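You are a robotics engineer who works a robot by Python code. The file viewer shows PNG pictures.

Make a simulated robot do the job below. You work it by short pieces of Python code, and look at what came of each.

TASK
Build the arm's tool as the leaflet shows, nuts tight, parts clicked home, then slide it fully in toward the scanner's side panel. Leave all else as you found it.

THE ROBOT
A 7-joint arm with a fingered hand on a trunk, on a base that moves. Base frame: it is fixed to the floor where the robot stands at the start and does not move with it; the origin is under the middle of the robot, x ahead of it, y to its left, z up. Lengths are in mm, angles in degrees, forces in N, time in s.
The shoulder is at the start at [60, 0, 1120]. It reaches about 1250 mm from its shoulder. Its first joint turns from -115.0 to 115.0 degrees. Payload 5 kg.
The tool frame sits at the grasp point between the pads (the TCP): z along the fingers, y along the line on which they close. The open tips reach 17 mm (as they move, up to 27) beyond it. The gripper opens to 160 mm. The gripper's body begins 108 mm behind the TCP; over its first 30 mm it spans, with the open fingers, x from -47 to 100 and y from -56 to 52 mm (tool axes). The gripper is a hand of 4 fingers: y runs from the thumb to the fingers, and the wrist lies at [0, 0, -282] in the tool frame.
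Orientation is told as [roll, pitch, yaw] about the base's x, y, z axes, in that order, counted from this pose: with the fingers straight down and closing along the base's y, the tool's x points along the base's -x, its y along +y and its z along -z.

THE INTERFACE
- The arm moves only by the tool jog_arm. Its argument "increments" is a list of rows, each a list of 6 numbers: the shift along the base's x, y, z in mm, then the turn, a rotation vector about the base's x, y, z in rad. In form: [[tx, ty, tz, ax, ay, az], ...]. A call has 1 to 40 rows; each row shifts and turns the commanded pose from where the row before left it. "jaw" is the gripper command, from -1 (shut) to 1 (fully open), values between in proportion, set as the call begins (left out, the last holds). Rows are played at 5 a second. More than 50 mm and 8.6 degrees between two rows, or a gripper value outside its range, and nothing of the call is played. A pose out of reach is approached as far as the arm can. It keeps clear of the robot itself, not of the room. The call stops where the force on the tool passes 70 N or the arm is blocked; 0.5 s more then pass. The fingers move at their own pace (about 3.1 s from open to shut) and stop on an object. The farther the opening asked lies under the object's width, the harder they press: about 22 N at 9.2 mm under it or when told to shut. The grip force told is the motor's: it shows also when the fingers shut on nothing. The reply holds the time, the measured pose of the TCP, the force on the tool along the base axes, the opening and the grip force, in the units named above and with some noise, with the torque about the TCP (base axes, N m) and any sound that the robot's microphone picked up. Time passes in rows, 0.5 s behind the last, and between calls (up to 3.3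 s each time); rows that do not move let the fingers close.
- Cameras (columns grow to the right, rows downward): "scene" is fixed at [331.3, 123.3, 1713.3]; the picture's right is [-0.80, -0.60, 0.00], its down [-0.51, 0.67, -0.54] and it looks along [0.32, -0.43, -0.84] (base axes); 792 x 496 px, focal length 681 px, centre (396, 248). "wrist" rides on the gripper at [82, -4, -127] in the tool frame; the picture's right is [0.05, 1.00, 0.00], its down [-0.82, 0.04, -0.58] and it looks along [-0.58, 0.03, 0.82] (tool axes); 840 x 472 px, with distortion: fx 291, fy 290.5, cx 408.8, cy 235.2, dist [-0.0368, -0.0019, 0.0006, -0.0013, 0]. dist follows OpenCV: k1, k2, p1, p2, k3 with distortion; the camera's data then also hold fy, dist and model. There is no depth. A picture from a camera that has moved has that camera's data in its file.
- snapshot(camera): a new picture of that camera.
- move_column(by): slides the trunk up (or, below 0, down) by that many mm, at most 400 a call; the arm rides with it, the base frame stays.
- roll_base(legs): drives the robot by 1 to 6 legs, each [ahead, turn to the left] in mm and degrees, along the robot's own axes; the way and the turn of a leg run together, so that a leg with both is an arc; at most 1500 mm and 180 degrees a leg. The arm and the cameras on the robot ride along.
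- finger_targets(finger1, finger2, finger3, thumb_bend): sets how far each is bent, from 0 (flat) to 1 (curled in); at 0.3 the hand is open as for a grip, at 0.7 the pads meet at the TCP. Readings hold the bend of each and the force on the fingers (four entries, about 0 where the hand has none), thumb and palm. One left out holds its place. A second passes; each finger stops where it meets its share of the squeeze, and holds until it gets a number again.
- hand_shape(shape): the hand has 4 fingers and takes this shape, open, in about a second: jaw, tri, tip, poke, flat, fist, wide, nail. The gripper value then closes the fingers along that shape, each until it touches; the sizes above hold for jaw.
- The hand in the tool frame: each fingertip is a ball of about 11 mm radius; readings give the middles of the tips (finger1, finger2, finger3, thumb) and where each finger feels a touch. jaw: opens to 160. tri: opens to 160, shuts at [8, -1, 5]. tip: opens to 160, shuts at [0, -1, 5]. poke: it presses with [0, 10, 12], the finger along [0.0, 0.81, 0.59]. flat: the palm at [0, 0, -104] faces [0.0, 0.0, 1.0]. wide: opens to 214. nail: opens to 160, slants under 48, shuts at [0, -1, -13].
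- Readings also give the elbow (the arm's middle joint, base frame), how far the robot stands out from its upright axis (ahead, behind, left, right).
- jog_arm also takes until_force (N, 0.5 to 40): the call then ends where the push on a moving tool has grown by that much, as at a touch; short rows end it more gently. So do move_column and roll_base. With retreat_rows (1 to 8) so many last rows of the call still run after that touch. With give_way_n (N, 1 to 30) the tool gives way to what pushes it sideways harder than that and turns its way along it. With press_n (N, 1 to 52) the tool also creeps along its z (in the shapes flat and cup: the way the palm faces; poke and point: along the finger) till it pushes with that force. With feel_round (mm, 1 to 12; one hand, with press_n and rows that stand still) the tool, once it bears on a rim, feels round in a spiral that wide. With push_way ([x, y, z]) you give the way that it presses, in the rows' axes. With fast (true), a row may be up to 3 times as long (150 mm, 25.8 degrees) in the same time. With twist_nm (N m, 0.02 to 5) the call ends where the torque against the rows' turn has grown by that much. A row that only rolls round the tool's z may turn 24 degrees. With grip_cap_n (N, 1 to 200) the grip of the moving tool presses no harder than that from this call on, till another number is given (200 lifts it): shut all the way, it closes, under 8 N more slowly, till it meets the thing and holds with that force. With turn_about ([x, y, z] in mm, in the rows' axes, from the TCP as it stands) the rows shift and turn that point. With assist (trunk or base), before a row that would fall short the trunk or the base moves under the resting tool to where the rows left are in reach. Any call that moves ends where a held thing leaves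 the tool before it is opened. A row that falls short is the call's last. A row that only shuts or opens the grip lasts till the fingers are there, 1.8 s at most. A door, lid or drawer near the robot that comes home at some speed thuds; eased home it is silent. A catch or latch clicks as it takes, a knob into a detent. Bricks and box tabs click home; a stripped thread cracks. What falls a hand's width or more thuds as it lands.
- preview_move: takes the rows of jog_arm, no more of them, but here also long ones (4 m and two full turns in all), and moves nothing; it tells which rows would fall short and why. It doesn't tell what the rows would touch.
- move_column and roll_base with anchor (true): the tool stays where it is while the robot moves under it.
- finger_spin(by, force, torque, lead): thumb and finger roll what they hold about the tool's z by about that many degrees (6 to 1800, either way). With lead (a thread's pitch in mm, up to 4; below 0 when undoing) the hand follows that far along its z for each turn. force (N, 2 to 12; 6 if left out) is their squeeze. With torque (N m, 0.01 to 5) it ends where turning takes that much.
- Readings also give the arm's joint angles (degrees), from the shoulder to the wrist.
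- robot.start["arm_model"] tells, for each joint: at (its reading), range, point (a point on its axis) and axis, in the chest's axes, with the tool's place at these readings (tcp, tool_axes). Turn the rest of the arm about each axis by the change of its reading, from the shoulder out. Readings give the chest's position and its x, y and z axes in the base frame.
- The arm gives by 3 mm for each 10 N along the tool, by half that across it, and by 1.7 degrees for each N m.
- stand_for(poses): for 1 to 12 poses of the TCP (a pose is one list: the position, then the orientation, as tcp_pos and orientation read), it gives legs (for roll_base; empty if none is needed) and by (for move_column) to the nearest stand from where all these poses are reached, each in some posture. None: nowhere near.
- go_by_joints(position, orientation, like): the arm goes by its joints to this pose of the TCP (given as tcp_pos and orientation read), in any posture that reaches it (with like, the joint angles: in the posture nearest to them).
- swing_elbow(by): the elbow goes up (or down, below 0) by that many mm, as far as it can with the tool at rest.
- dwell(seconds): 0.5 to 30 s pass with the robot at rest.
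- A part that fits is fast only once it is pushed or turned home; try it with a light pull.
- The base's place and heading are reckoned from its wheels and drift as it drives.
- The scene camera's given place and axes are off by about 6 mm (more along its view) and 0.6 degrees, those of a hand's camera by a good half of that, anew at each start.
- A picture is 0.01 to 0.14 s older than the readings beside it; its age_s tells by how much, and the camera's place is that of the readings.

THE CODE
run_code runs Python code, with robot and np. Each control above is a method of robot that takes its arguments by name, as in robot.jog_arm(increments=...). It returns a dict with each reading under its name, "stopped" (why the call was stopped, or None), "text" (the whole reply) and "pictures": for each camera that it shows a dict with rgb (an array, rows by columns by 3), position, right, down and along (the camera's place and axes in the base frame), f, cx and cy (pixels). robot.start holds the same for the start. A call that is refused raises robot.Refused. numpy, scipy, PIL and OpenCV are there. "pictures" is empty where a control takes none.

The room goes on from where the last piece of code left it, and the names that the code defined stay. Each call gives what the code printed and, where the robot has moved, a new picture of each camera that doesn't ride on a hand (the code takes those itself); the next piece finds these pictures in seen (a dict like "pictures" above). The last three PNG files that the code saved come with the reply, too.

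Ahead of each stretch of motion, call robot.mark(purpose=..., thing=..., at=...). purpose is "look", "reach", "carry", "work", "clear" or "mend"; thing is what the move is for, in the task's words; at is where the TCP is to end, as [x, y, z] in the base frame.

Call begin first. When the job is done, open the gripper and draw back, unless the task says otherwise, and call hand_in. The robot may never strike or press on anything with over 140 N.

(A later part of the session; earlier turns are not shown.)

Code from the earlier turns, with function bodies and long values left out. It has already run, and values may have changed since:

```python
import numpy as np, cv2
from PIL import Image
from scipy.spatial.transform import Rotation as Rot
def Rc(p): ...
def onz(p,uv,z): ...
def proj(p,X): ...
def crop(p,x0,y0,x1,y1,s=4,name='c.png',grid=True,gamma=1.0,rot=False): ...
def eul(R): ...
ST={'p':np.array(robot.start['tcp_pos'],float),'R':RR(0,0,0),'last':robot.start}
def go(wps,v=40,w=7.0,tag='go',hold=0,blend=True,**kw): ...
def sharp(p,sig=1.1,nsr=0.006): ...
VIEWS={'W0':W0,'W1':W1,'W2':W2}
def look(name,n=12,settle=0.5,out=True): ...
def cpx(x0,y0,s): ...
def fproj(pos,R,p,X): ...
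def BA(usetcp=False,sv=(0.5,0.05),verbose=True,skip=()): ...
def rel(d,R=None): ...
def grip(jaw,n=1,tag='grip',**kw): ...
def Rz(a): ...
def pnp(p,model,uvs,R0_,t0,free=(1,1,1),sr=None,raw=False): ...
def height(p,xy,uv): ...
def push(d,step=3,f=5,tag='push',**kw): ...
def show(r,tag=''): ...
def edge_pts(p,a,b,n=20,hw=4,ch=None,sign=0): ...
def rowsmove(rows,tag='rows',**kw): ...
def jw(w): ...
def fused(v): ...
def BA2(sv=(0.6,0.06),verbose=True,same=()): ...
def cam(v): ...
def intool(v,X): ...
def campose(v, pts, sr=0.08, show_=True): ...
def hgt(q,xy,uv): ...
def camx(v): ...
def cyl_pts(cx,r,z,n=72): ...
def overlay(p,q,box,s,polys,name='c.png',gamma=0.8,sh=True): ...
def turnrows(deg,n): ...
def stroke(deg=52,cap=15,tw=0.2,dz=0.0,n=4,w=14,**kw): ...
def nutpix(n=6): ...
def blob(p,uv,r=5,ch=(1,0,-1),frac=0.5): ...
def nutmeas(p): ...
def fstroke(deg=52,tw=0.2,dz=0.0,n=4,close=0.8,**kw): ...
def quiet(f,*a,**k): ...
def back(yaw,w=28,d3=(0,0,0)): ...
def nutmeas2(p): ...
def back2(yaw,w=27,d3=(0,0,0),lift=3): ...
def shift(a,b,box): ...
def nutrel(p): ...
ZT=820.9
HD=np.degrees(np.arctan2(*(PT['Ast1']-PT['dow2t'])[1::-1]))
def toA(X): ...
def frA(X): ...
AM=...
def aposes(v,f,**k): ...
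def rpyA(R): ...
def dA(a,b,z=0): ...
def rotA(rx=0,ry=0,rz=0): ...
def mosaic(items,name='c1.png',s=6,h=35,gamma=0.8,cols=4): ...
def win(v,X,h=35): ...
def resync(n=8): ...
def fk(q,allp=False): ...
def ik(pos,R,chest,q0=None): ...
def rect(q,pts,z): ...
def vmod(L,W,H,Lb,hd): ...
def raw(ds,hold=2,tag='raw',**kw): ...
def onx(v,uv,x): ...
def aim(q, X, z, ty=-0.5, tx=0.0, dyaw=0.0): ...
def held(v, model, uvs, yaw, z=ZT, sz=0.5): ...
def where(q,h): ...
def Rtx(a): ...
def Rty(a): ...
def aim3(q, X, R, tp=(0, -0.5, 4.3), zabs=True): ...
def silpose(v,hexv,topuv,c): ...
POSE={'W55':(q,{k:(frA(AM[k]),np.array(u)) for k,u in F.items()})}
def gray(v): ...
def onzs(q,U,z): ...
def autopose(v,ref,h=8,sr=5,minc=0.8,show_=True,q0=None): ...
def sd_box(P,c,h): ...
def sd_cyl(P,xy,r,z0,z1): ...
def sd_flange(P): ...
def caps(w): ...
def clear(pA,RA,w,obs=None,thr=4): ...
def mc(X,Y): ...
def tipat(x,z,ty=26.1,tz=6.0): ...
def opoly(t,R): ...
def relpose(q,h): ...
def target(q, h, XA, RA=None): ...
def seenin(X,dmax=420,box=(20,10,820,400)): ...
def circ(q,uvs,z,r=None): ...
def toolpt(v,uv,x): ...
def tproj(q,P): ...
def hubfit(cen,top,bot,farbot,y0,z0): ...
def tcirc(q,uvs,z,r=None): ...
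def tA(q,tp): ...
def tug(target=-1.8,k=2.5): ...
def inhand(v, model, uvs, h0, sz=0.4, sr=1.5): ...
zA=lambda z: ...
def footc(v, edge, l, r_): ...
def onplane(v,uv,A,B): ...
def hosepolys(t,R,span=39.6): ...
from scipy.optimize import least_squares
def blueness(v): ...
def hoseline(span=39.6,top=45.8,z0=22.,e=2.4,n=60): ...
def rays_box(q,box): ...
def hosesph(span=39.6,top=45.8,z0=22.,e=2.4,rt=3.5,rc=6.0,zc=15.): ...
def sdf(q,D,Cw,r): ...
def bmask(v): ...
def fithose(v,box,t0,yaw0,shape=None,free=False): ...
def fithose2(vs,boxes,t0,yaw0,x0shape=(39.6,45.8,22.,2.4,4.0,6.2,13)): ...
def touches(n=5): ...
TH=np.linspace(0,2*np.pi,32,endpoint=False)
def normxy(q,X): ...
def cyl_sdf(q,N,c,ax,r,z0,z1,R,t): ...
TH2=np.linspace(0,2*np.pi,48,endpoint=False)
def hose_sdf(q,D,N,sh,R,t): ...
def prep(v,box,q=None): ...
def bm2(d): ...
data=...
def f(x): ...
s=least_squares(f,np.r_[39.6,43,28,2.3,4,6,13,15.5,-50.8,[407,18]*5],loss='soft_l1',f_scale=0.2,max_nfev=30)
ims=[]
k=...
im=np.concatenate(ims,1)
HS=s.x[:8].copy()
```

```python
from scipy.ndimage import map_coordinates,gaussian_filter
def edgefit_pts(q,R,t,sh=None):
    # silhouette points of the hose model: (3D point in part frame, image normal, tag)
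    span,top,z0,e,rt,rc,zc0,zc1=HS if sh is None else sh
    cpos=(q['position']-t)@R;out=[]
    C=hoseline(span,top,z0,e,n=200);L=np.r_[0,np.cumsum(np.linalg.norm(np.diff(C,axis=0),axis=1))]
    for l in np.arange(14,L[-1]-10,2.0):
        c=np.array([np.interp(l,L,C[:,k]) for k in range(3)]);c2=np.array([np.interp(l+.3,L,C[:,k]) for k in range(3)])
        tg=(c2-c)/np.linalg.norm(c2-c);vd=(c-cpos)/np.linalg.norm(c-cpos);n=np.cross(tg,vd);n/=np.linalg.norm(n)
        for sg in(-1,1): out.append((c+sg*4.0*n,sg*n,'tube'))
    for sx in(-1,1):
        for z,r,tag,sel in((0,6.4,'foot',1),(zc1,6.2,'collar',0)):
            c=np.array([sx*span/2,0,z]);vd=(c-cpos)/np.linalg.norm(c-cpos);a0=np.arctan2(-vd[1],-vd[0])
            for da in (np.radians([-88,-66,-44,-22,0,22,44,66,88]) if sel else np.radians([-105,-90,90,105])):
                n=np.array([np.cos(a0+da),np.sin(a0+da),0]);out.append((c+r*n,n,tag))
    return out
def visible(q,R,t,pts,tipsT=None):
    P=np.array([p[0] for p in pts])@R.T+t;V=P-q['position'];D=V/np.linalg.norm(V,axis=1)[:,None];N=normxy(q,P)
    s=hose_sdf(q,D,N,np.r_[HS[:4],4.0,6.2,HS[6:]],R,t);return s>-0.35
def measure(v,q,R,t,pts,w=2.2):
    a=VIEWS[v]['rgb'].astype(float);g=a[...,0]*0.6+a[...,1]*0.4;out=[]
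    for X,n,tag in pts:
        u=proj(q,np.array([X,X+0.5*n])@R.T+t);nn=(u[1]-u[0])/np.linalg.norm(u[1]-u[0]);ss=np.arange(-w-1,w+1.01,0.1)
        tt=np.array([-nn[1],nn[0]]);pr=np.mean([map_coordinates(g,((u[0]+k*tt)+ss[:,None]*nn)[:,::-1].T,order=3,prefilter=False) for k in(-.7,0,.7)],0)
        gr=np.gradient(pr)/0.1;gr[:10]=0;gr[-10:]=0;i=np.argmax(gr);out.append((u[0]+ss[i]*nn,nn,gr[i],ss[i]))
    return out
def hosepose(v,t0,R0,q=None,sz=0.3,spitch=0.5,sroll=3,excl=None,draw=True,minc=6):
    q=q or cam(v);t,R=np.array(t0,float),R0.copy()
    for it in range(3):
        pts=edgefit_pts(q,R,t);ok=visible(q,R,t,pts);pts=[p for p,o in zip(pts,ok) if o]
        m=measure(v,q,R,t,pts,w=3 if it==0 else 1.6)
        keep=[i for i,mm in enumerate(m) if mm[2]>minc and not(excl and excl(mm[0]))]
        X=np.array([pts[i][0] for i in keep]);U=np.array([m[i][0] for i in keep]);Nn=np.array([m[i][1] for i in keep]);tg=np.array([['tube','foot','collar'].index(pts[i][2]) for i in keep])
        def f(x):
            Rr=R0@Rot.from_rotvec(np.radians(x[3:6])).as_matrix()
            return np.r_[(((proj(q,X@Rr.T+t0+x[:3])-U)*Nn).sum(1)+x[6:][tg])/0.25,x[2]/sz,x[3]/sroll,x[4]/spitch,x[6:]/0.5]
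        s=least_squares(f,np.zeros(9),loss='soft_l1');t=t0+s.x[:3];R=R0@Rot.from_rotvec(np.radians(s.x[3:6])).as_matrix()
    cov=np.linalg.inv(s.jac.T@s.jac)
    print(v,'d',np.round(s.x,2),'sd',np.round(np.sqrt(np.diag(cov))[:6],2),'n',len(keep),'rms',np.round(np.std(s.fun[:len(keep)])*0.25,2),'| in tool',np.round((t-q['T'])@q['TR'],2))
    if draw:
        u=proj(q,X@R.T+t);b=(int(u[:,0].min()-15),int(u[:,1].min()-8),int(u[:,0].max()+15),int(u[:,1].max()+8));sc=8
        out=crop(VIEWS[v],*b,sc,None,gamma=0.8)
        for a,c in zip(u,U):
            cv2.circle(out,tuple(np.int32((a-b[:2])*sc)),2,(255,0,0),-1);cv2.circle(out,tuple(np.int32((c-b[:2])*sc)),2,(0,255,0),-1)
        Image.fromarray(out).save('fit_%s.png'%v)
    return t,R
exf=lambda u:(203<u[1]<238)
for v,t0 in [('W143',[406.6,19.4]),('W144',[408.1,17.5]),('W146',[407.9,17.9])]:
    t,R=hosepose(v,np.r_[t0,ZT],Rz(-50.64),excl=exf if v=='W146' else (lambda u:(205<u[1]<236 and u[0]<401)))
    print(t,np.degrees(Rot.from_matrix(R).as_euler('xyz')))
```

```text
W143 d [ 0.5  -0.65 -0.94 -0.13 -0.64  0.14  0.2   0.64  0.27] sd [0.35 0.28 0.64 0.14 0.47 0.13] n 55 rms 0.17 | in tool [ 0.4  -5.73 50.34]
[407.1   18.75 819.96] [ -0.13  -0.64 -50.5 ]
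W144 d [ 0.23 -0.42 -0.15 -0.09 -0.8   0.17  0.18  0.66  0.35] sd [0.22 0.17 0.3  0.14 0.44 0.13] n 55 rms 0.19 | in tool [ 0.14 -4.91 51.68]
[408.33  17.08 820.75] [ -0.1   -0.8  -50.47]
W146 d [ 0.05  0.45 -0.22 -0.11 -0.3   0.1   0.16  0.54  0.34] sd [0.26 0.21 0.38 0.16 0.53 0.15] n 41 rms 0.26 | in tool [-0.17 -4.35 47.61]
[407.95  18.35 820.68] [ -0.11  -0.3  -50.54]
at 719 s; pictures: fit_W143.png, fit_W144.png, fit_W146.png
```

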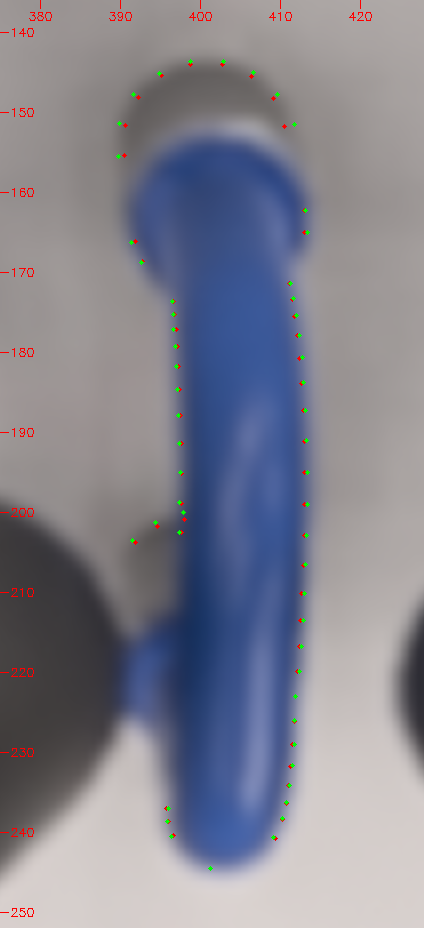

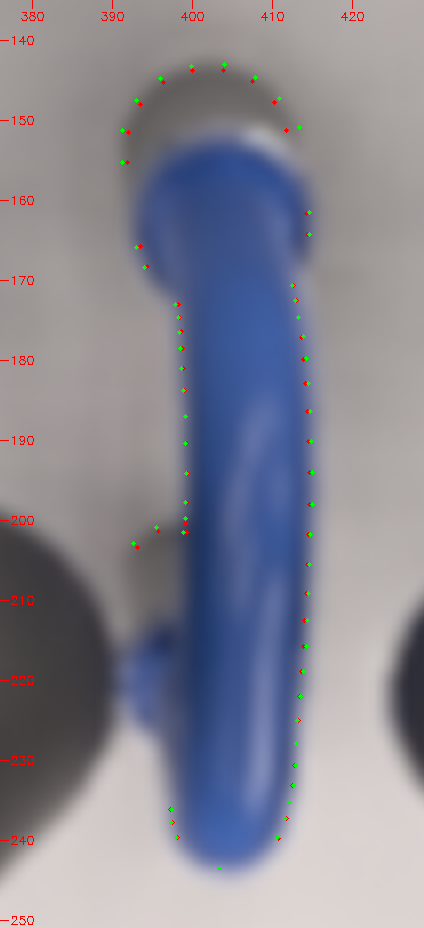

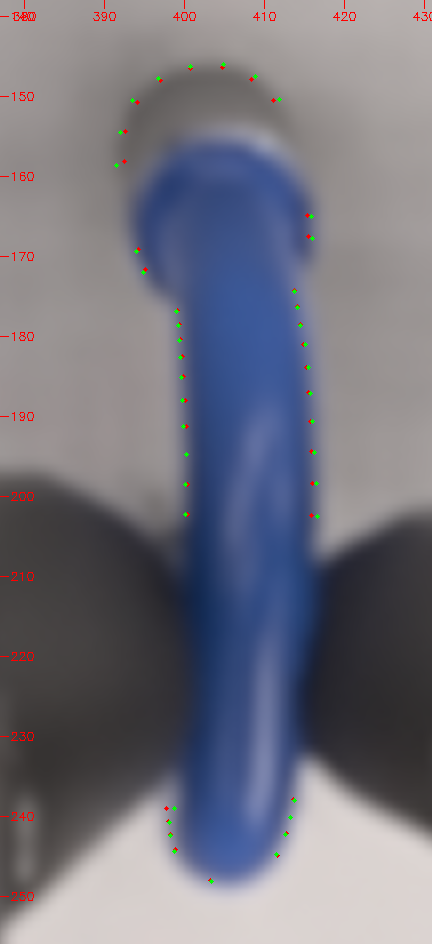

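```python
q=cam('W146')
t,R=hosepose('W146',np.r_[407.9,18.3,ZT],Rz(-50.6),excl=exf,sz=0.1,spitch=0.1,draw=False)
hH=((t-q['position'])@Rc(q),Rc(q).T@R)
print({k:AM[k] for k in ['m_hL','m_hR','hL','hR']})
p,Rcmd=target(q,hH,[-50.3,-21.05,38.5+22]);print(p,eul(Rcmd))
robot.mark(purpose='carry',thing='blue hose',at=list(map(float,p-[0,0,31])))
p0=ST['p'].copy()
wps=[(p0+[0,0,30],None),(p0+[15,-45,100],None),(np.array([480,-230,1012.]),Rcmd),(p+[-2,12,22],Rcmd),(p,Rcmd)]
```

```text
W146 d [ 0.02  0.14 -0.03 -0.04 -0.02  0.07  0.14  0.59  0.31] sd [0.18 0.13 0.11 0.15 0.1  0.15] n 42 rms 0.28 | in tool [-0.08 -4.29 47.43]
{'m_hL': (np.float64(-70.2), np.float64(-20.95), np.float64(37.4)), 'm_hR': (np.float64(-70.2), np.float64(20.849999999999998), np.float64(37.4)), 'hL': (-31, -21.2, 37.4), 'hR': (-31, 20.8, 37.4)}
[ 530.48 -403.97  982.14] [  5.04   0.02 -85.67]
at 719 s; pictures: none, as the robot has not moved
```

```python
r=go(wps,v=40,hold=1)
look('W147')
q=cam('W147');print(q['T'],eul(q['TR']));where(q,hH)
crop(sharp(VIEWS['W147']),320,70,520,270,5,'c.png',gamma=0.8)
```

```text
go t 722.9 pos [529.1, -402.6, 980.9] ori [5.5, -0.2, -85.9] F [0.5, 0.1, -0.4] T [-0.02, 0.03, -0.02] w 6.0 g 7.0
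   >> touch: [-, [-0.2, 3.5, 4.7], -, [0.3, -4.8, 4.9]]
   err [-1.38  1.37 -1.24] q [42.2, 26.1, 2.4, 107.8, 3.8, 42.2, -47.1]
W147 tcp [529.0, -402.6, 981.0] [5.5, -0.2, -85.9] camtcp [ 527.91 -404.18  980.94] [  5.4   -0.12 -86.01] w 6.0 F [-0.2, 0.2, 0.0]
[ 528.51 -403.31  981.11] [  5.44  -0.15 -85.97]
 part in A [-50.99 -22.07  60.54] [ 0.16 -0.53 -0.25]
at 723 s; pictures: scene, w.png, c.png
```

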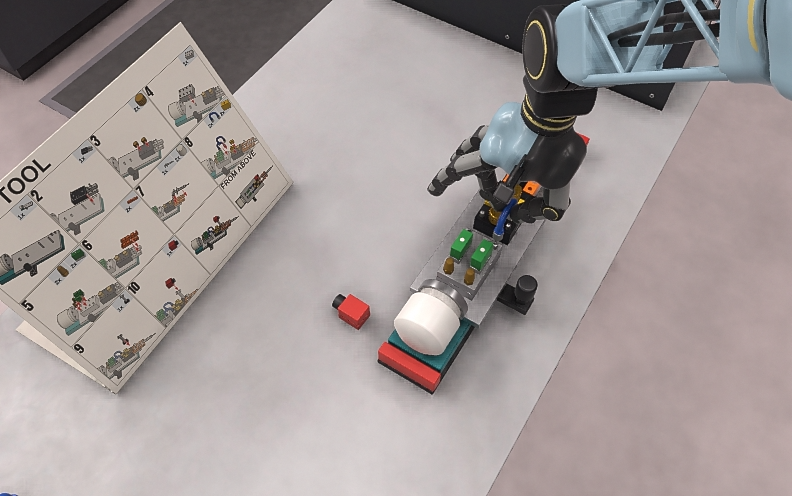

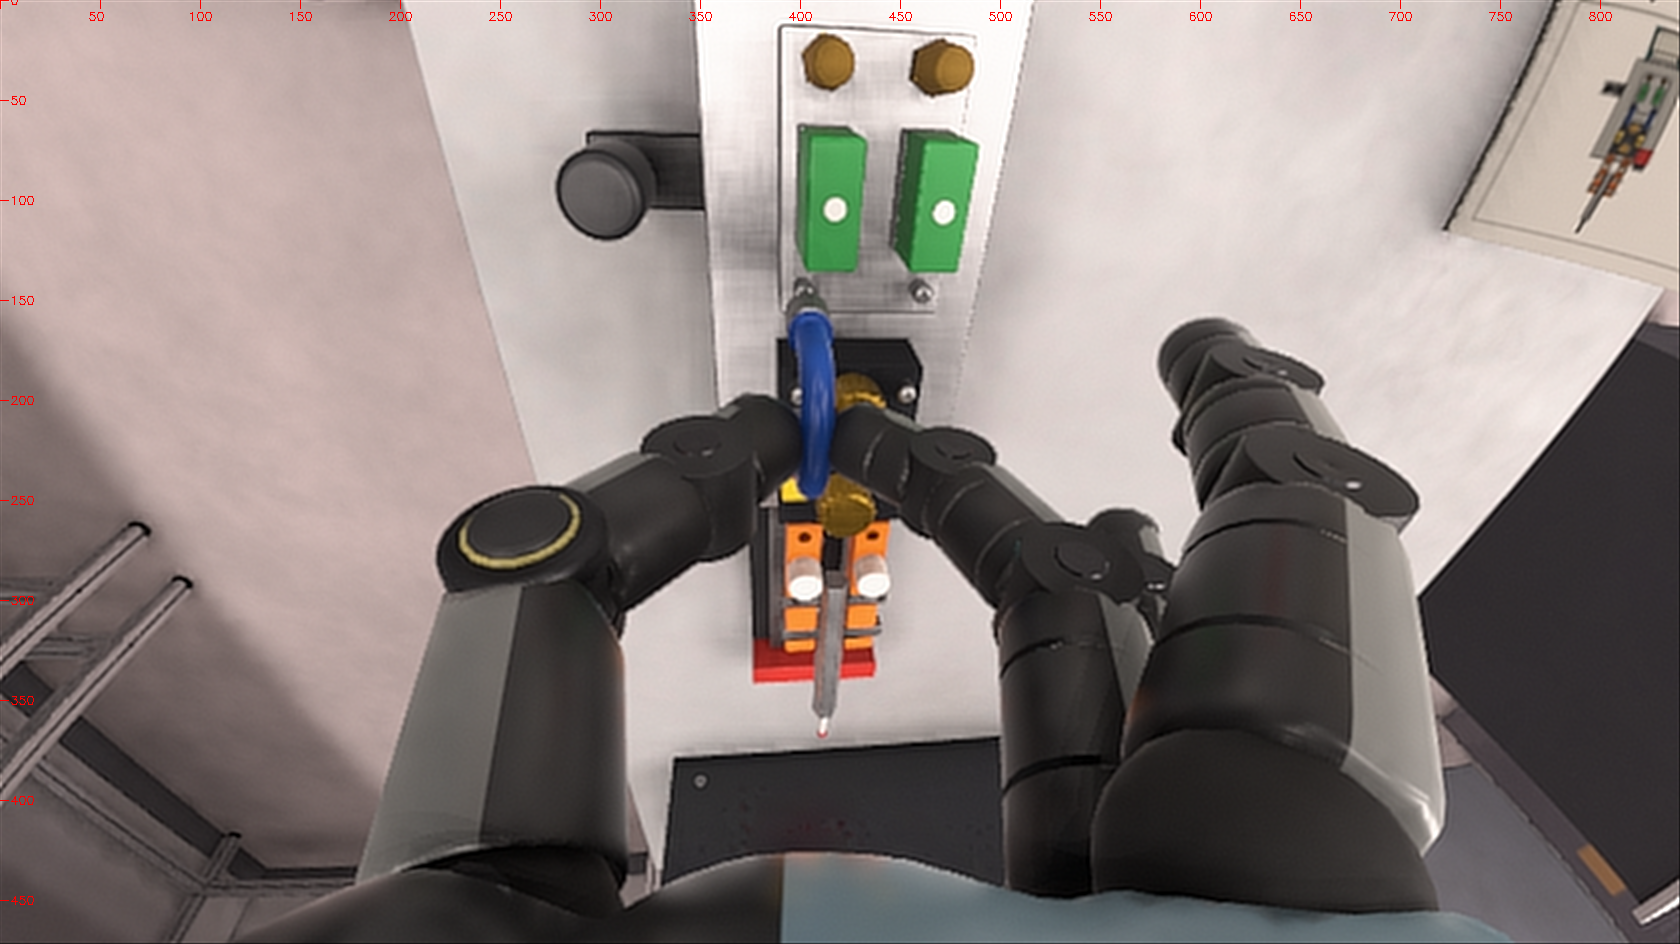

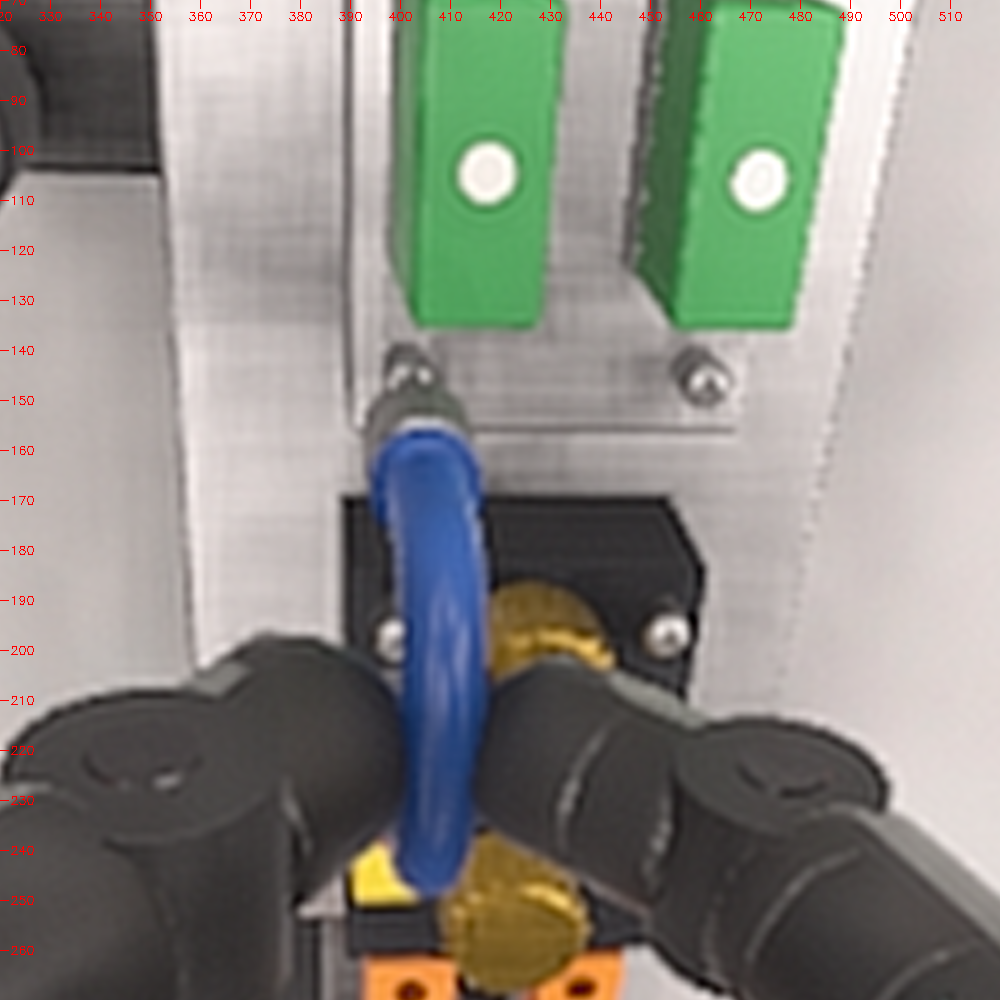

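```python
for ref in ['W132','W136','W141','W62']:
    if ref in POSE:
        print(ref,list(POSE[ref][1].keys()))
        try:
            o=autopose('W147',ref,h=6,minc=0.7);where(o,hH)
        except Exception as e: print('fail',e)
print(list(AM.keys()))
q=cam('W147')
polys=[(frA(AM[k])[None],(255,0,0)) for k in ['m_hL','m_hR','hL','hR','bbRL','bbRR']]
tw=q['position']+Rc(q)@hH[0];Rw=Rc(q)@hH[1]
pts=edgefit_pts(q,Rw,tw);ok=visible(q,Rw,tw,pts)
polys+=[((p_[0]@Rw.T+tw)[None],(0,255,255)) for p_,o_ in zip(pts,ok) if o_][::1]
overlay(VIEWS['W147'],q,(380,125,480,255),9,polys)
```

```text
W132 ['m_hL', 'm_hR', 'hL', 'hR', 's1L', 'bbRL', 'bbRR', 'led', 'btRR']
 matched ['m_hR', 'hR', 'bbRL', 'bbRR', 'btRR']
 campose W147 [ 0.24  0.02 -1.02  0.04 -0.04 -0.02] T [ 528.8  -403.2   980.04] res [0.4 0.6 0.6 2.8 2.2]
 part in A [-51.1  -21.73  59.46] [ 0.2  -0.49 -0.27]
W136 ['m_hL', 'm_hR', 'hL', 'hR', 'bbRL', 'bbRR', 'btRR']
 matched ['m_hR', 'hR', 'bbRL', 'bbRR', 'btRR']
 campose W147 [ 0.12  0.13 -0.57  0.03 -0.03 -0.02] T [ 528.68 -403.11  980.51] res [0.4 0.9 0.4 3.1 2.3]
 part in A [-51.2  -21.85  59.93] [ 0.2  -0.5  -0.26]
W141 ['m_hL', 'm_hR', 'hL', 'hR', 'bbRL', 'bbRR', 'btRR']
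 matched ['m_hR', 'hR', 'bbRL', 'bbRR', 'btRR']
 campose W147 [ 0.23  0.02 -0.87  0.03 -0.04 -0.01] T [ 528.8  -403.22  980.2 ] res [0.4 0.9 0.4 3.  2.6]
 part in A [-51.08 -21.73  59.63] [ 0.2  -0.5  -0.26]
W62 ['m_sR', 'm_cRL', 'm_cRR', 'cRL', 'cRR', 'hL', 'hR', 's1L', 's2L', 's1R', 's2R', 'jR1', 'pA', 'cFL', 'cFR']
 matched ['hL', 'hR']
 campose W147 [ 0.91  0.38 -1.84  0.02 -0.01  0.  ] T [ 529.44 -402.89  979.25] res [0.6 0.5]
 part in A [-51.35 -21.1   58.68] [ 0.17 -0.51 -0.25]
['cRL', 'cRR', 'cFL', 'cFR', 's1L', 's2L', 's1R', 's2R', 'hL', 'hR', 'pA', 'pB', 'jL1', 'jR1', 'jL0', 'jR0', 'bbRL', 'bbRR', 'm_cRL', 'm_cRR', 'm_cFL', 'm_cFR', 'm_sL', 'm_sR', 'm_v1L', 'm_v1R', 'm_v2L', 'm_v2R', 'm_hL', 'm_hR', 'vdL']
at 723 s; pictures: c.png
```

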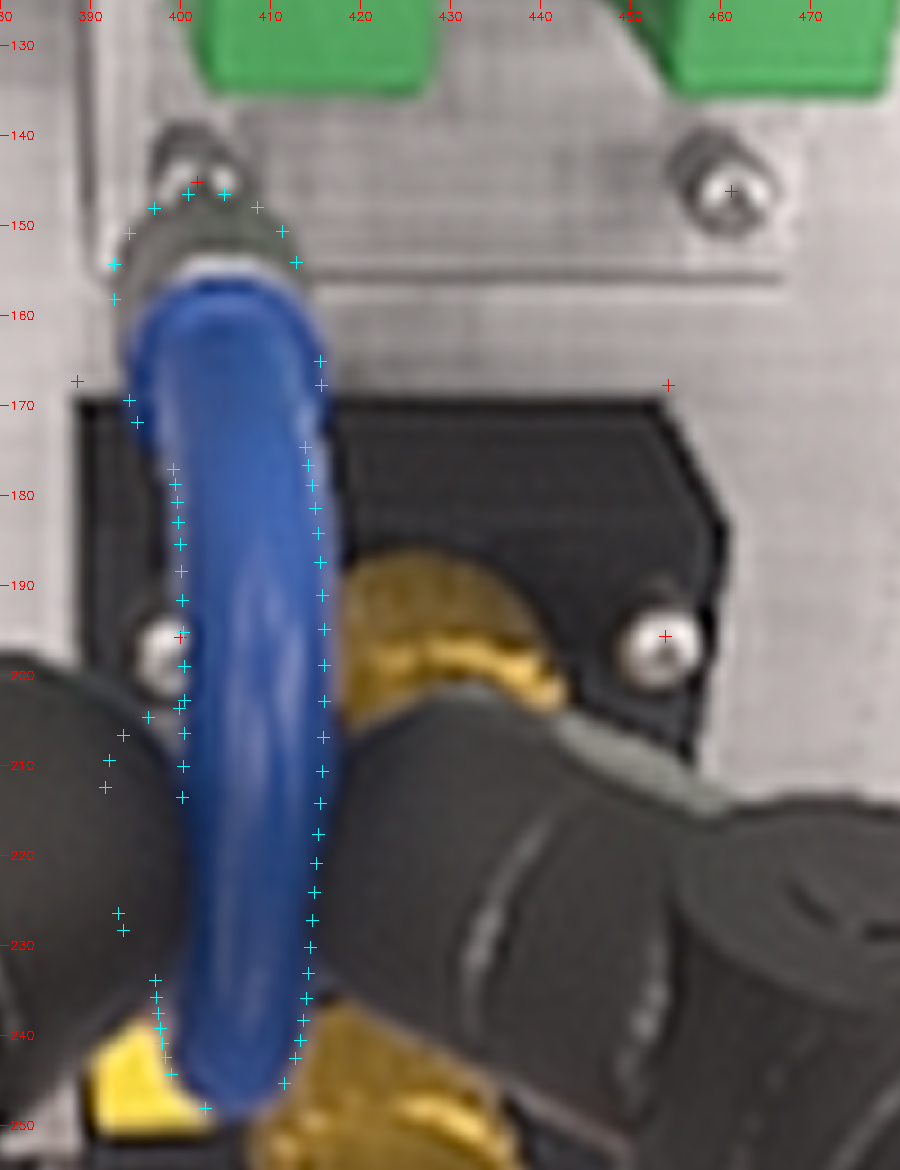

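```python
items=[]
for v in ['W147','W136','W141']:
    for k in ['m_hL','m_hR','hL','hR']: items.append((v,frA(AM[k])))
f=mosaic(items,s=16,h=13,cols=4,gamma=0.9)
for v in ['W147','W136','W141','W132']: print(v,toA(cam(v)['position']))
```

```text
0 W147 (np.int64(389), np.int64(132), np.int64(415), np.int64(158))
1 W147 (np.int64(448), np.int64(133), np.int64(474), np.int64(159))
2 W147 (np.int64(387), np.int64(183), np.int64(413), np.int64(209))
3 W147 (np.int64(441), np.int64(183), np.int64(467), np.int64(209))
4 W136 (np.int64(404), np.int64(55), np.int64(430), np.int64(81))
5 W136 (np.int64(495), np.int64(62), np.int64(521), np.int64(88))
6 W136 (np.int64(397), np.int64(142), np.int64(423), np.int64(168))
7 W136 (np.int64(476), np.int64(145), np.int64(502), np.int64(171))
8 W141 (np.int64(407), np.int64(56), np.int64(433), np.int64(82))
9 W141 (np.int64(502), np.int64(63), np.int64(528), np.int64(89))
10 W141 (np.int64(400), np.int64(146), np.int64(426), np.int64(172))
11 W141 (np.int64(482), np.int64(148), np.int64(508), np.int64(174))
W147 [-136.85  -36.65  234.26]
W136 [-83.9  -38.44 180.07]
W141 [-83.72 -39.12 173.89]
W132 [-84.66 -38.7  204.1 ]
at 723 s; pictures: c1.png
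```

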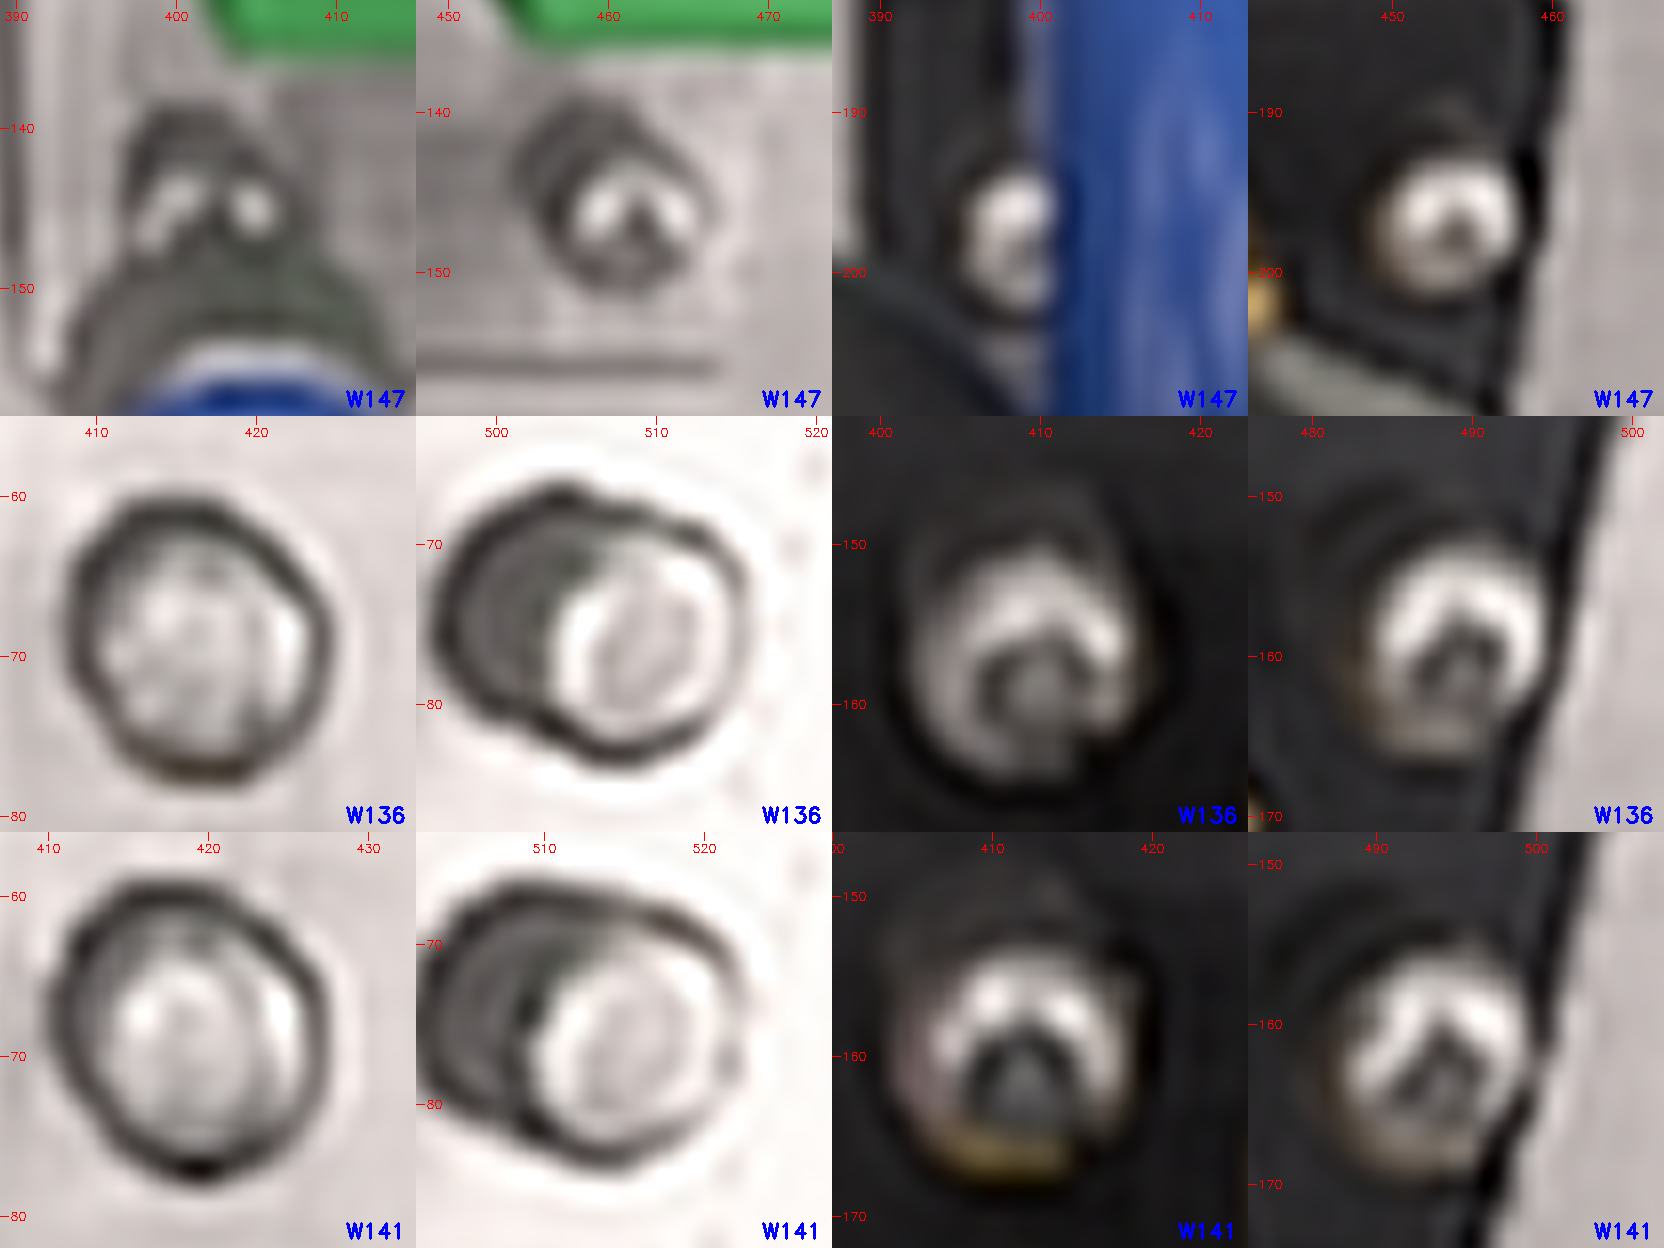

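```python
PK={'W147':[f(213,222),f(640,222),f(1030,250),f(1458,235)],'W136':[f(205,655),f(643,648),f(1036,685),f(1460,668)],'W141':[f(192,1030),f(640,1045),f(1022,1078),f(1440,1075)]}
for z in (37.4,39):
  for v,us in PK.items():
    qq=cam(v);P=np.array([toA(onz(qq,u,zA(z))) for u in us]);print(z,v,np.round(P[:,:2].ravel(),2),'span',np.round([P[2,0]-P[0,0],P[3,0]-P[1,0],P[1,1]-P[0,1],P[3,1]-P[2,1]],2),'skew',np.round([P[2,1]-P[0,1],P[3,1]-P[1,1]],2))
t,R=hosepose('W147',tw,Rw,excl=lambda u:(u[1]>168),draw=False,sz=0.2,spitch=1.0)
```

```text
37.4 W147 [-69.77 -20.62 -69.7   21.45 -28.55 -21.65 -29.18  21.22] span [41.22 40.53 42.07 42.87] skew [-1.03 -0.23]
37.4 W136 [-69.43 -20.96 -69.59  21.41 -28.77 -21.27 -29.22  21.15] span [40.67 40.38 42.37 42.43] skew [-0.31 -0.26]
37.4 W141 [-70.41 -21.46 -70.17  21.28 -29.57 -21.53 -30.03  20.76] span [40.85 40.15 42.75 42.29] skew [-0.06 -0.52]
39 W147 [-70.32 -20.75 -70.25  20.97 -29.43 -21.78 -30.05  20.75] span [40.88 40.2  41.73 42.52] skew [-1.02 -0.23]
39 W136 [-69.6  -21.16 -69.76  20.74 -29.38 -21.47 -29.83  20.48] span [40.21 39.92 41.89 41.95] skew [-0.31 -0.25]
39 W141 [-70.57 -21.67 -70.33  20.58 -30.2  -21.74 -30.66  20.06] span [40.37 39.67 42.25 41.79] skew [-0.06 -0.52]
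W147 d [ 1.33  0.03  0.    0.01 -0.01  3.17  0.    0.55  0.02] sd [11.64  1.56  0.2   1.1   1.   33.74] n 10 rms 0.21 | in tool [-0.15 -2.97 47.55]
at 723 s; pictures: none, as the robot has not moved
```

```python
def measure(v,q,R,t,pts,w=2.2):
    a=VIEWS[v]['rgb'].astype(float);g=a@[0.3,0.59,0.11];out=[]
    for X,n,tag in pts:
        u=proj(q,np.array([X,X+0.5*n])@R.T+t);nn=(u[1]-u[0])/np.linalg.norm(u[1]-u[0]);ss=np.arange(-w-1,w+1.01,0.1)
        tt=np.array([-nn[1],nn[0]]);pr=np.mean([map_coordinates(g,((u[0]+k*tt)+ss[:,None]*nn)[:,::-1].T,order=3,prefilter=False) for k in(-.7,0,.7)],0)
        sg=np.sign(pr[-10:].mean()-pr[:20].mean())
        gr=sg*np.gradient(pr)/0.1;gr[:10]=0;gr[-10:]=0;i=np.argmax(gr);out.append((u[0]+ss[i]*nn,nn,gr[i] if 10<i<len(ss)-11 else 0,ss[i]))
    return out
t,R=hosepose('W147',tw,Rw,excl=lambda u:(193<u[1]<238) or (u[1]<149 and 396<u[0]<409),sz=0.2,spitch=1.0,minc=4)
print(toA(t),rpyA(R))
```

```text
W147 d [ 0.71 -0.29 -0.03  1.43 -3.    1.06  0.39  0.49  0.21] sd [0.16 0.53 0.2  0.24 1.67 0.25] n 18 rms 0.48 | in tool [-0.42 -3.61 47.53]
[-50.64 -21.39  60.51] [ 1.56 -3.54  0.77]
at 723 s; pictures: fit_W147.png
```

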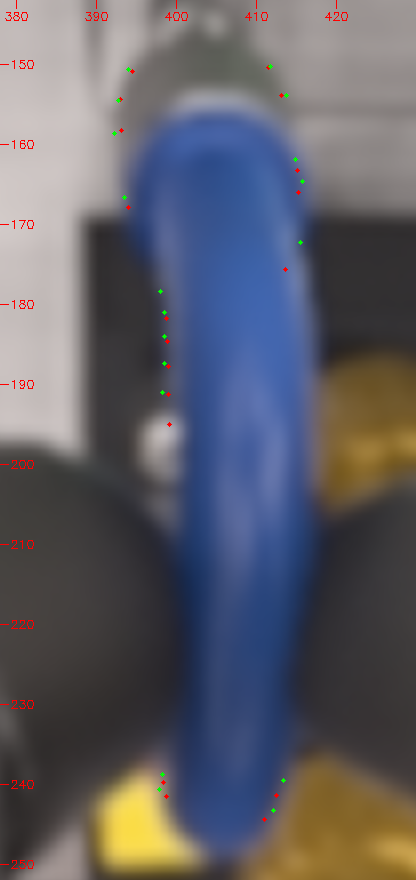

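```python
def cmp2(vs,box=(385,135,430,260),s=8,lines=(393,400,406,413,416)):
    ims=[]
    for v in vs:
        im=crop(sharp(VIEWS[v]),*box,s,None,gamma=0.7)
        for x in lines: 
            X=int((x-box[0])*s);im[::6,X]=(255,255,0)
        for y in range(box[1]+5,box[3],10):
            im[int((y-box[1])*s),::8]=(255,255,0)
        ims.append(im)
    Image.fromarray(np.concatenate(ims,1)).save('cmp.png')
cmp2(['W146','W147'],s=10)
for v in ['W146','W147']:
    a=VIEWS[v]['rgb'].astype(float);c=a[...,2]-a[...,0]
    print(v,[ (y,round(float((np.clip(c[y,388:424]-25,0,25)*np.arange(388,424)).sum()/np.clip(c[y,388:424]-25,0,25).sum()),2)) for y in (160,164,168,176,182,188,200,215,225,240,244)])
    print(VIEWS[v]['read']['fingertips'])
```

```text
W146 [(160, 405.02), (164, 404.83), (168, 404.84), (176, 407.23), (182, 407.94), (188, 408.26), (200, 408.54), (215, 408.84), (225, 407.99), (240, 406.27), (244, 405.81)]
[[30.5, 95.0, 4.5], [-0.5, 12.2, 6.1], [-30.3, 96.5, 3.5], [0.2, -15.2, 5.0]]
W147 [(160, 405.19), (164, 405.18), (168, 405.38), (176, 407.24), (182, 408.27), (188, 408.56), (200, 408.67), (215, 408.59), (225, 408.1), (240, 406.57), (244, 406.1)]
[[30.5, 95.0, 4.5], [-0.5, 12.2, 6.1], [-30.4, 95.3, 5.0], [0.2, -15.2, 5.0]]
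at 723 s; pictures: cmp.png
```

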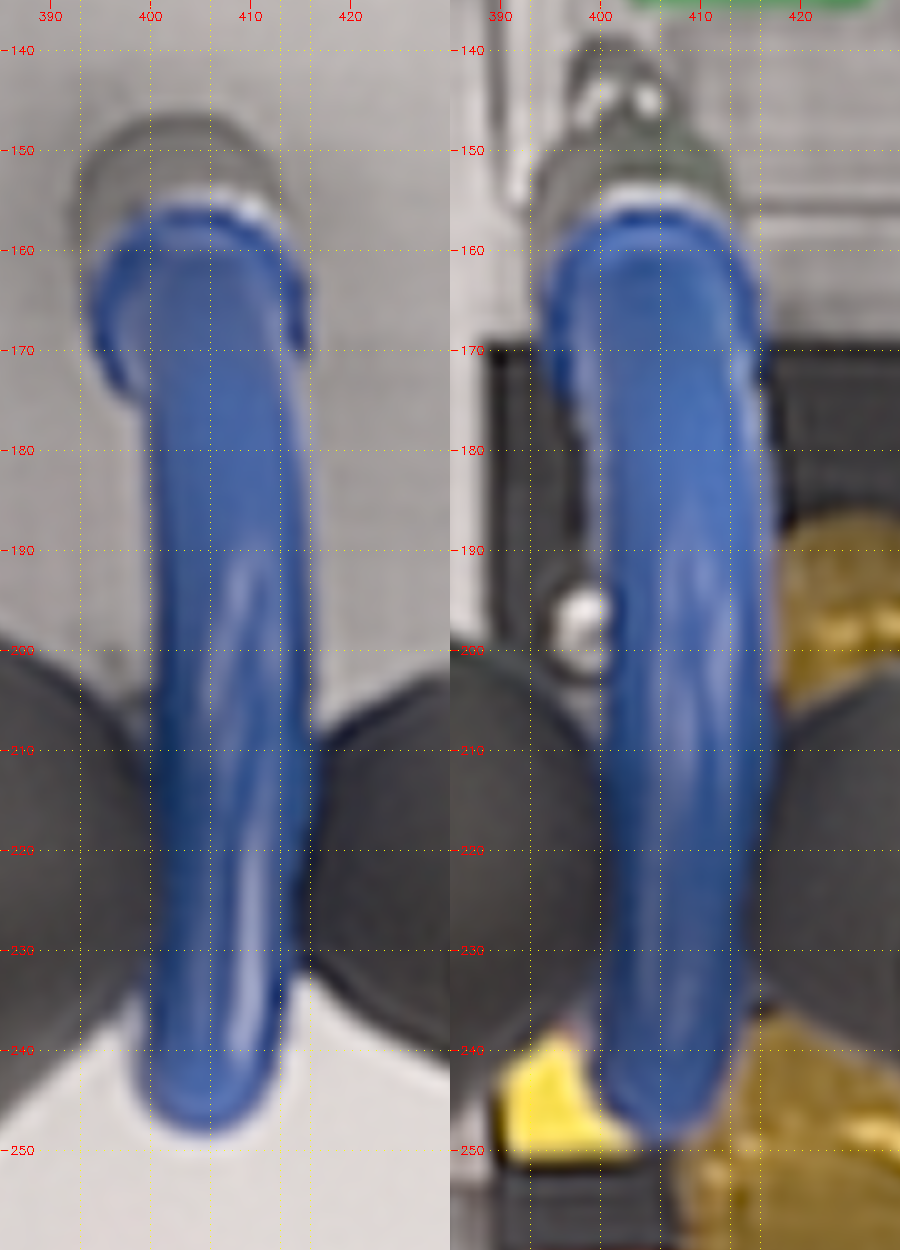

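```python
q=cam('W147')
fe={'m_hR':(39,(461.6,146.5)),'hR':(39,(453.8,197.2)),'vdL':(61.5,(417.3,104.7)),'vdR':(61.5,(471.8,105.7)),'vRf':(61,(478,135.4)),'vLf':(61,(427,135.2)),'bbRL':(0,(388.3,169.3)),'bbRR':(0,(453.3,169.4)),'btRR':(29,(461.3,183.5)),'mFR':(29,(467,156)),'holeL':(29,(402.2,268.3)),'holeR':(29,(436.2,267.5))}
POSE['W147']=(q,{k:(onz(q,u,zA(z)),np.array(u)) for k,(z,u) in fe.items() if not k.startswith('hole')})
hH=(hH[0]+np.array([0.15,0,0]),hH[1])
TL=np.array([-50.05,-21.25]);TR_=np.array([-50.05,20.75]);RH=Rz(HD-0.35)
p,Rcmd=target(q,hH,[*TL,42.0],RH);print(p-ST['p'],eul(Rcmd),eul(ST['R']))
r=go([(p,Rcmd)],v=12,hold=2)
look('W148',out=False)
q=autopose('W148','W147',h=6,minc=0.75);where(cam('W148'),hH);where(q,hH)
crop(sharp(VIEWS['W148']),350,80,510,260,6,'c.png',gamma=0.8)
```

```text
[  0.91  -1.31 -18.55] [  4.88   0.55 -85.77] [  5.04   0.02 -85.67]
go t 724.2 pos [530.0, -404.3, 961.1] ori [5.1, 0.4, -85.9] F [-0.5, 0.2, 0.5] T [-0.02, -0.01, 0.02] w 6.0 g 7.2
   >> mean force: [0.08, -0.12, -0.47] | touch: [-, [0.2, 4.0, 4.7], -, [0.4, -4.1, 4.9]]
   err [-1.39  0.98 -2.49] q [42.4, 28.0, 2.5, 107.5, 3.9, 41.1, -47.3]
W148 tcp [529.9, -404.2, 961.2] [5.1, 0.4, -85.9] camtcp [ 530.27 -405.68  960.75] [  5.17   0.39 -85.99] w 6.0 F [-0.3, -0.7, -0.5]
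 matched ['m_hR', 'hR', 'vdL', 'vdR', 'vRf', 'vLf', 'bbRL', 'bbRR', 'btRR', 'mFR']
 campose W148 [ 0.2  -0.89  1.02 -0.02 -0.01  0.  ] T [ 530.29 -405.8   962.31] res [0.4 0.4 0.2 0.3 0.3 0.6 0.2 0.4 0.2 0.9]
 part in A [-49.77 -20.73  40.69] [-0.13  0.02 -0.23]
 part in A [-48.8  -20.57  41.74] [-0.12 -0.   -0.23]
at 725 s; pictures: scene, c.png
```

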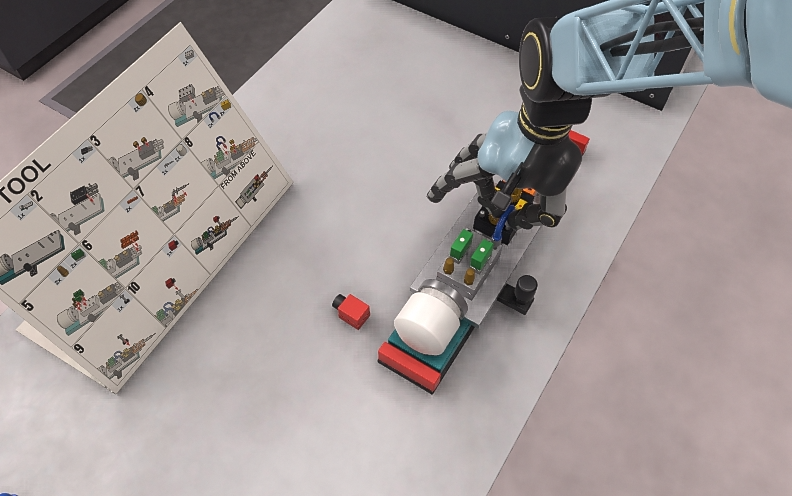

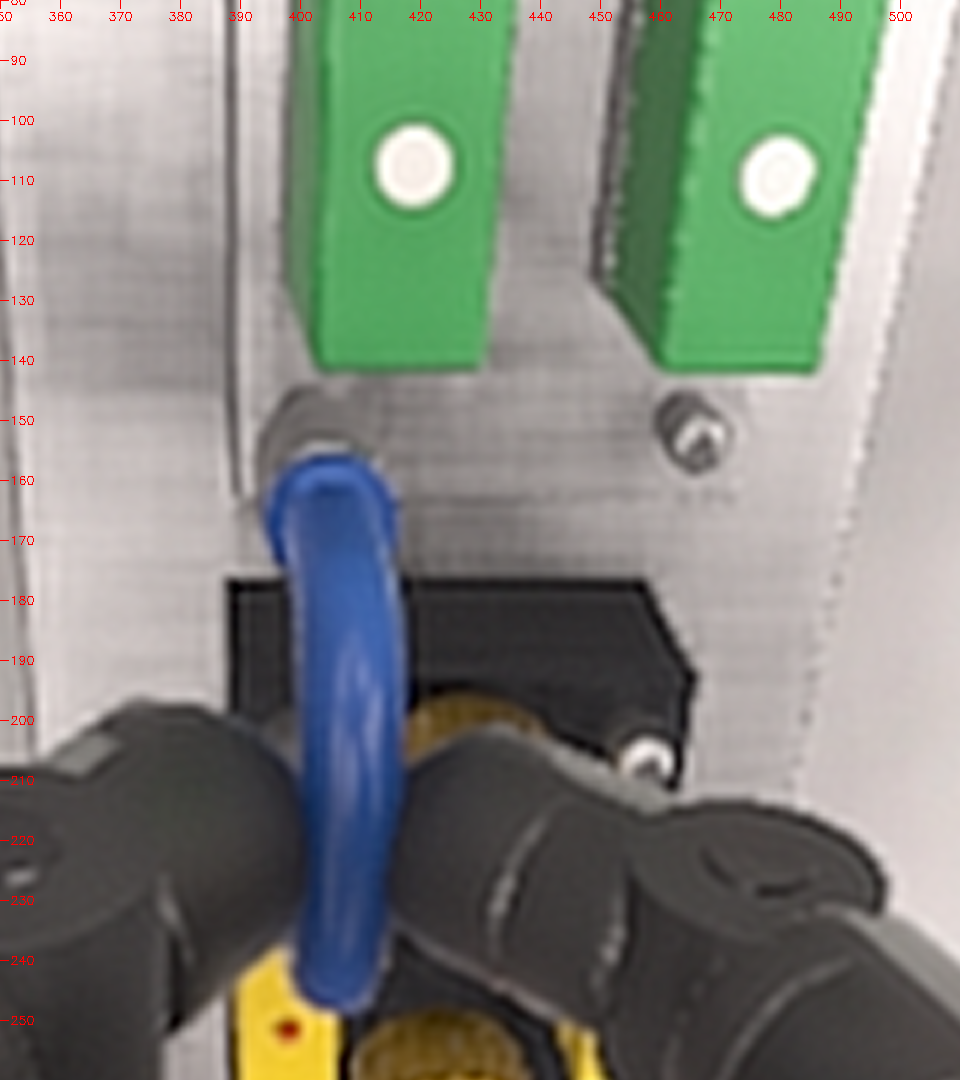

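```python
r=raw([dA(-0.7,-0.4,-0.5)],hold=2)
look('W149',out=False)
q=autopose('W149','W147',h=6,minc=0.75);where(q,hH)
```

```text
raw t 725.4 pos [529.6, -404.5, 962.0] ori [5.1, 0.4, -85.9] F [-0.4, -0.3, -0.1] T [0.01, 0.0, 0.0] w 6.0 g 7.5
   >> mean force: [0.05, -0.05, -0.06] | touch: [-, [0.2, 3.7, 4.6], -, [0.2, -4.4, 5.2]]
W149 tcp [529.6, -404.5, 962.0] [5.1, 0.4, -85.9] camtcp [ 530.33 -405.56  962.42] [  5.16   0.34 -85.92] w 6.0 F [0.0, 0.1, -0.4]
 matched ['m_hR', 'hR', 'vdL', 'vdR', 'vRf', 'vLf', 'bbRL', 'bbRR', 'btRR', 'mFR']
 campose W149 [-0.21 -0.05  0.05 -0.01 -0.03 -0.02] T [ 529.76 -405.04  962.25] res [0.2 0.2 0.4 0.3 0.3 0.4 0.4 0.5 0.2 1.1]
 part in A [-49.59 -21.04  41.69] [-0.11 -0.02 -0.21]
at 726 s; pictures: scene
```

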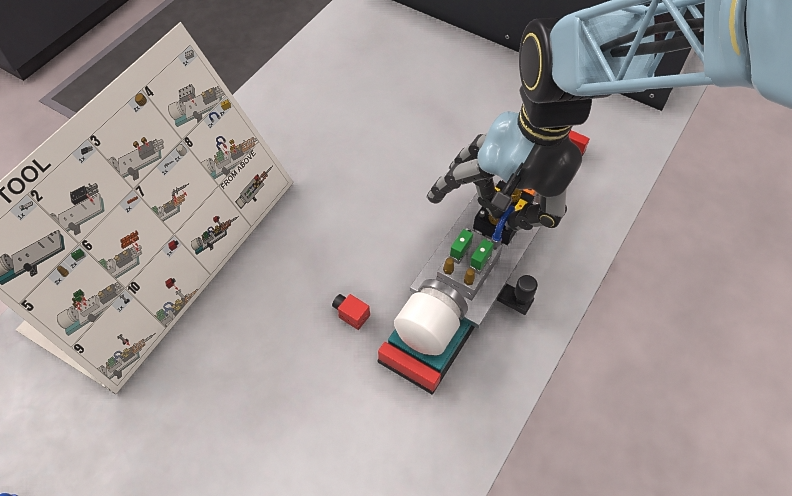

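```python
r=raw([dA(-0.45,-0.15,-1.5),dA(0,0,-2),dA(0,0,-2)],hold=2)
look('W150',out=False)
q=autopose('W150','W147',h=6,minc=0.75);where(q,hH)
cmp2(['W146','W150'],s=8)
```

```text
raw t 727.0 pos [528.6, -405.6, 955.9] ori [5.1, 0.4, -85.9] F [0.8, 0.4, 0.7] T [0.04, -0.01, -0.04] w 6.0 g 7.3
   >> mean force: [0.01, -0.55, -0.04] | touch: [-, [0.2, 4.3, 5.2], -, [0.2, -4.9, 5.5]]
W150 tcp [528.6, -405.6, 955.9] [5.1, 0.4, -85.9] camtcp [ 530.21 -407.31  956.69] [  5.2    0.23 -85.95] w 6.0 F [-0.1, 0.8, -0.3]
 matched ['m_hR', 'hR', 'vdL', 'vdR', 'vRf', 'vLf', 'bbRL', 'bbRR', 'btRR', 'mFR']
 campose W150 [-0.16  0.36  0.6  -0.03 -0.   -0.05] T [ 529.1  -406.11  956.79] res [0.5 0.3 0.2 0.1 0.2 0.7 0.1 0.1 0.1 2.2]
 part in A [-48.51 -21.78  36.23] [-0.11 -0.11 -0.25]
at 728 s; pictures: scene, cmp.png
```

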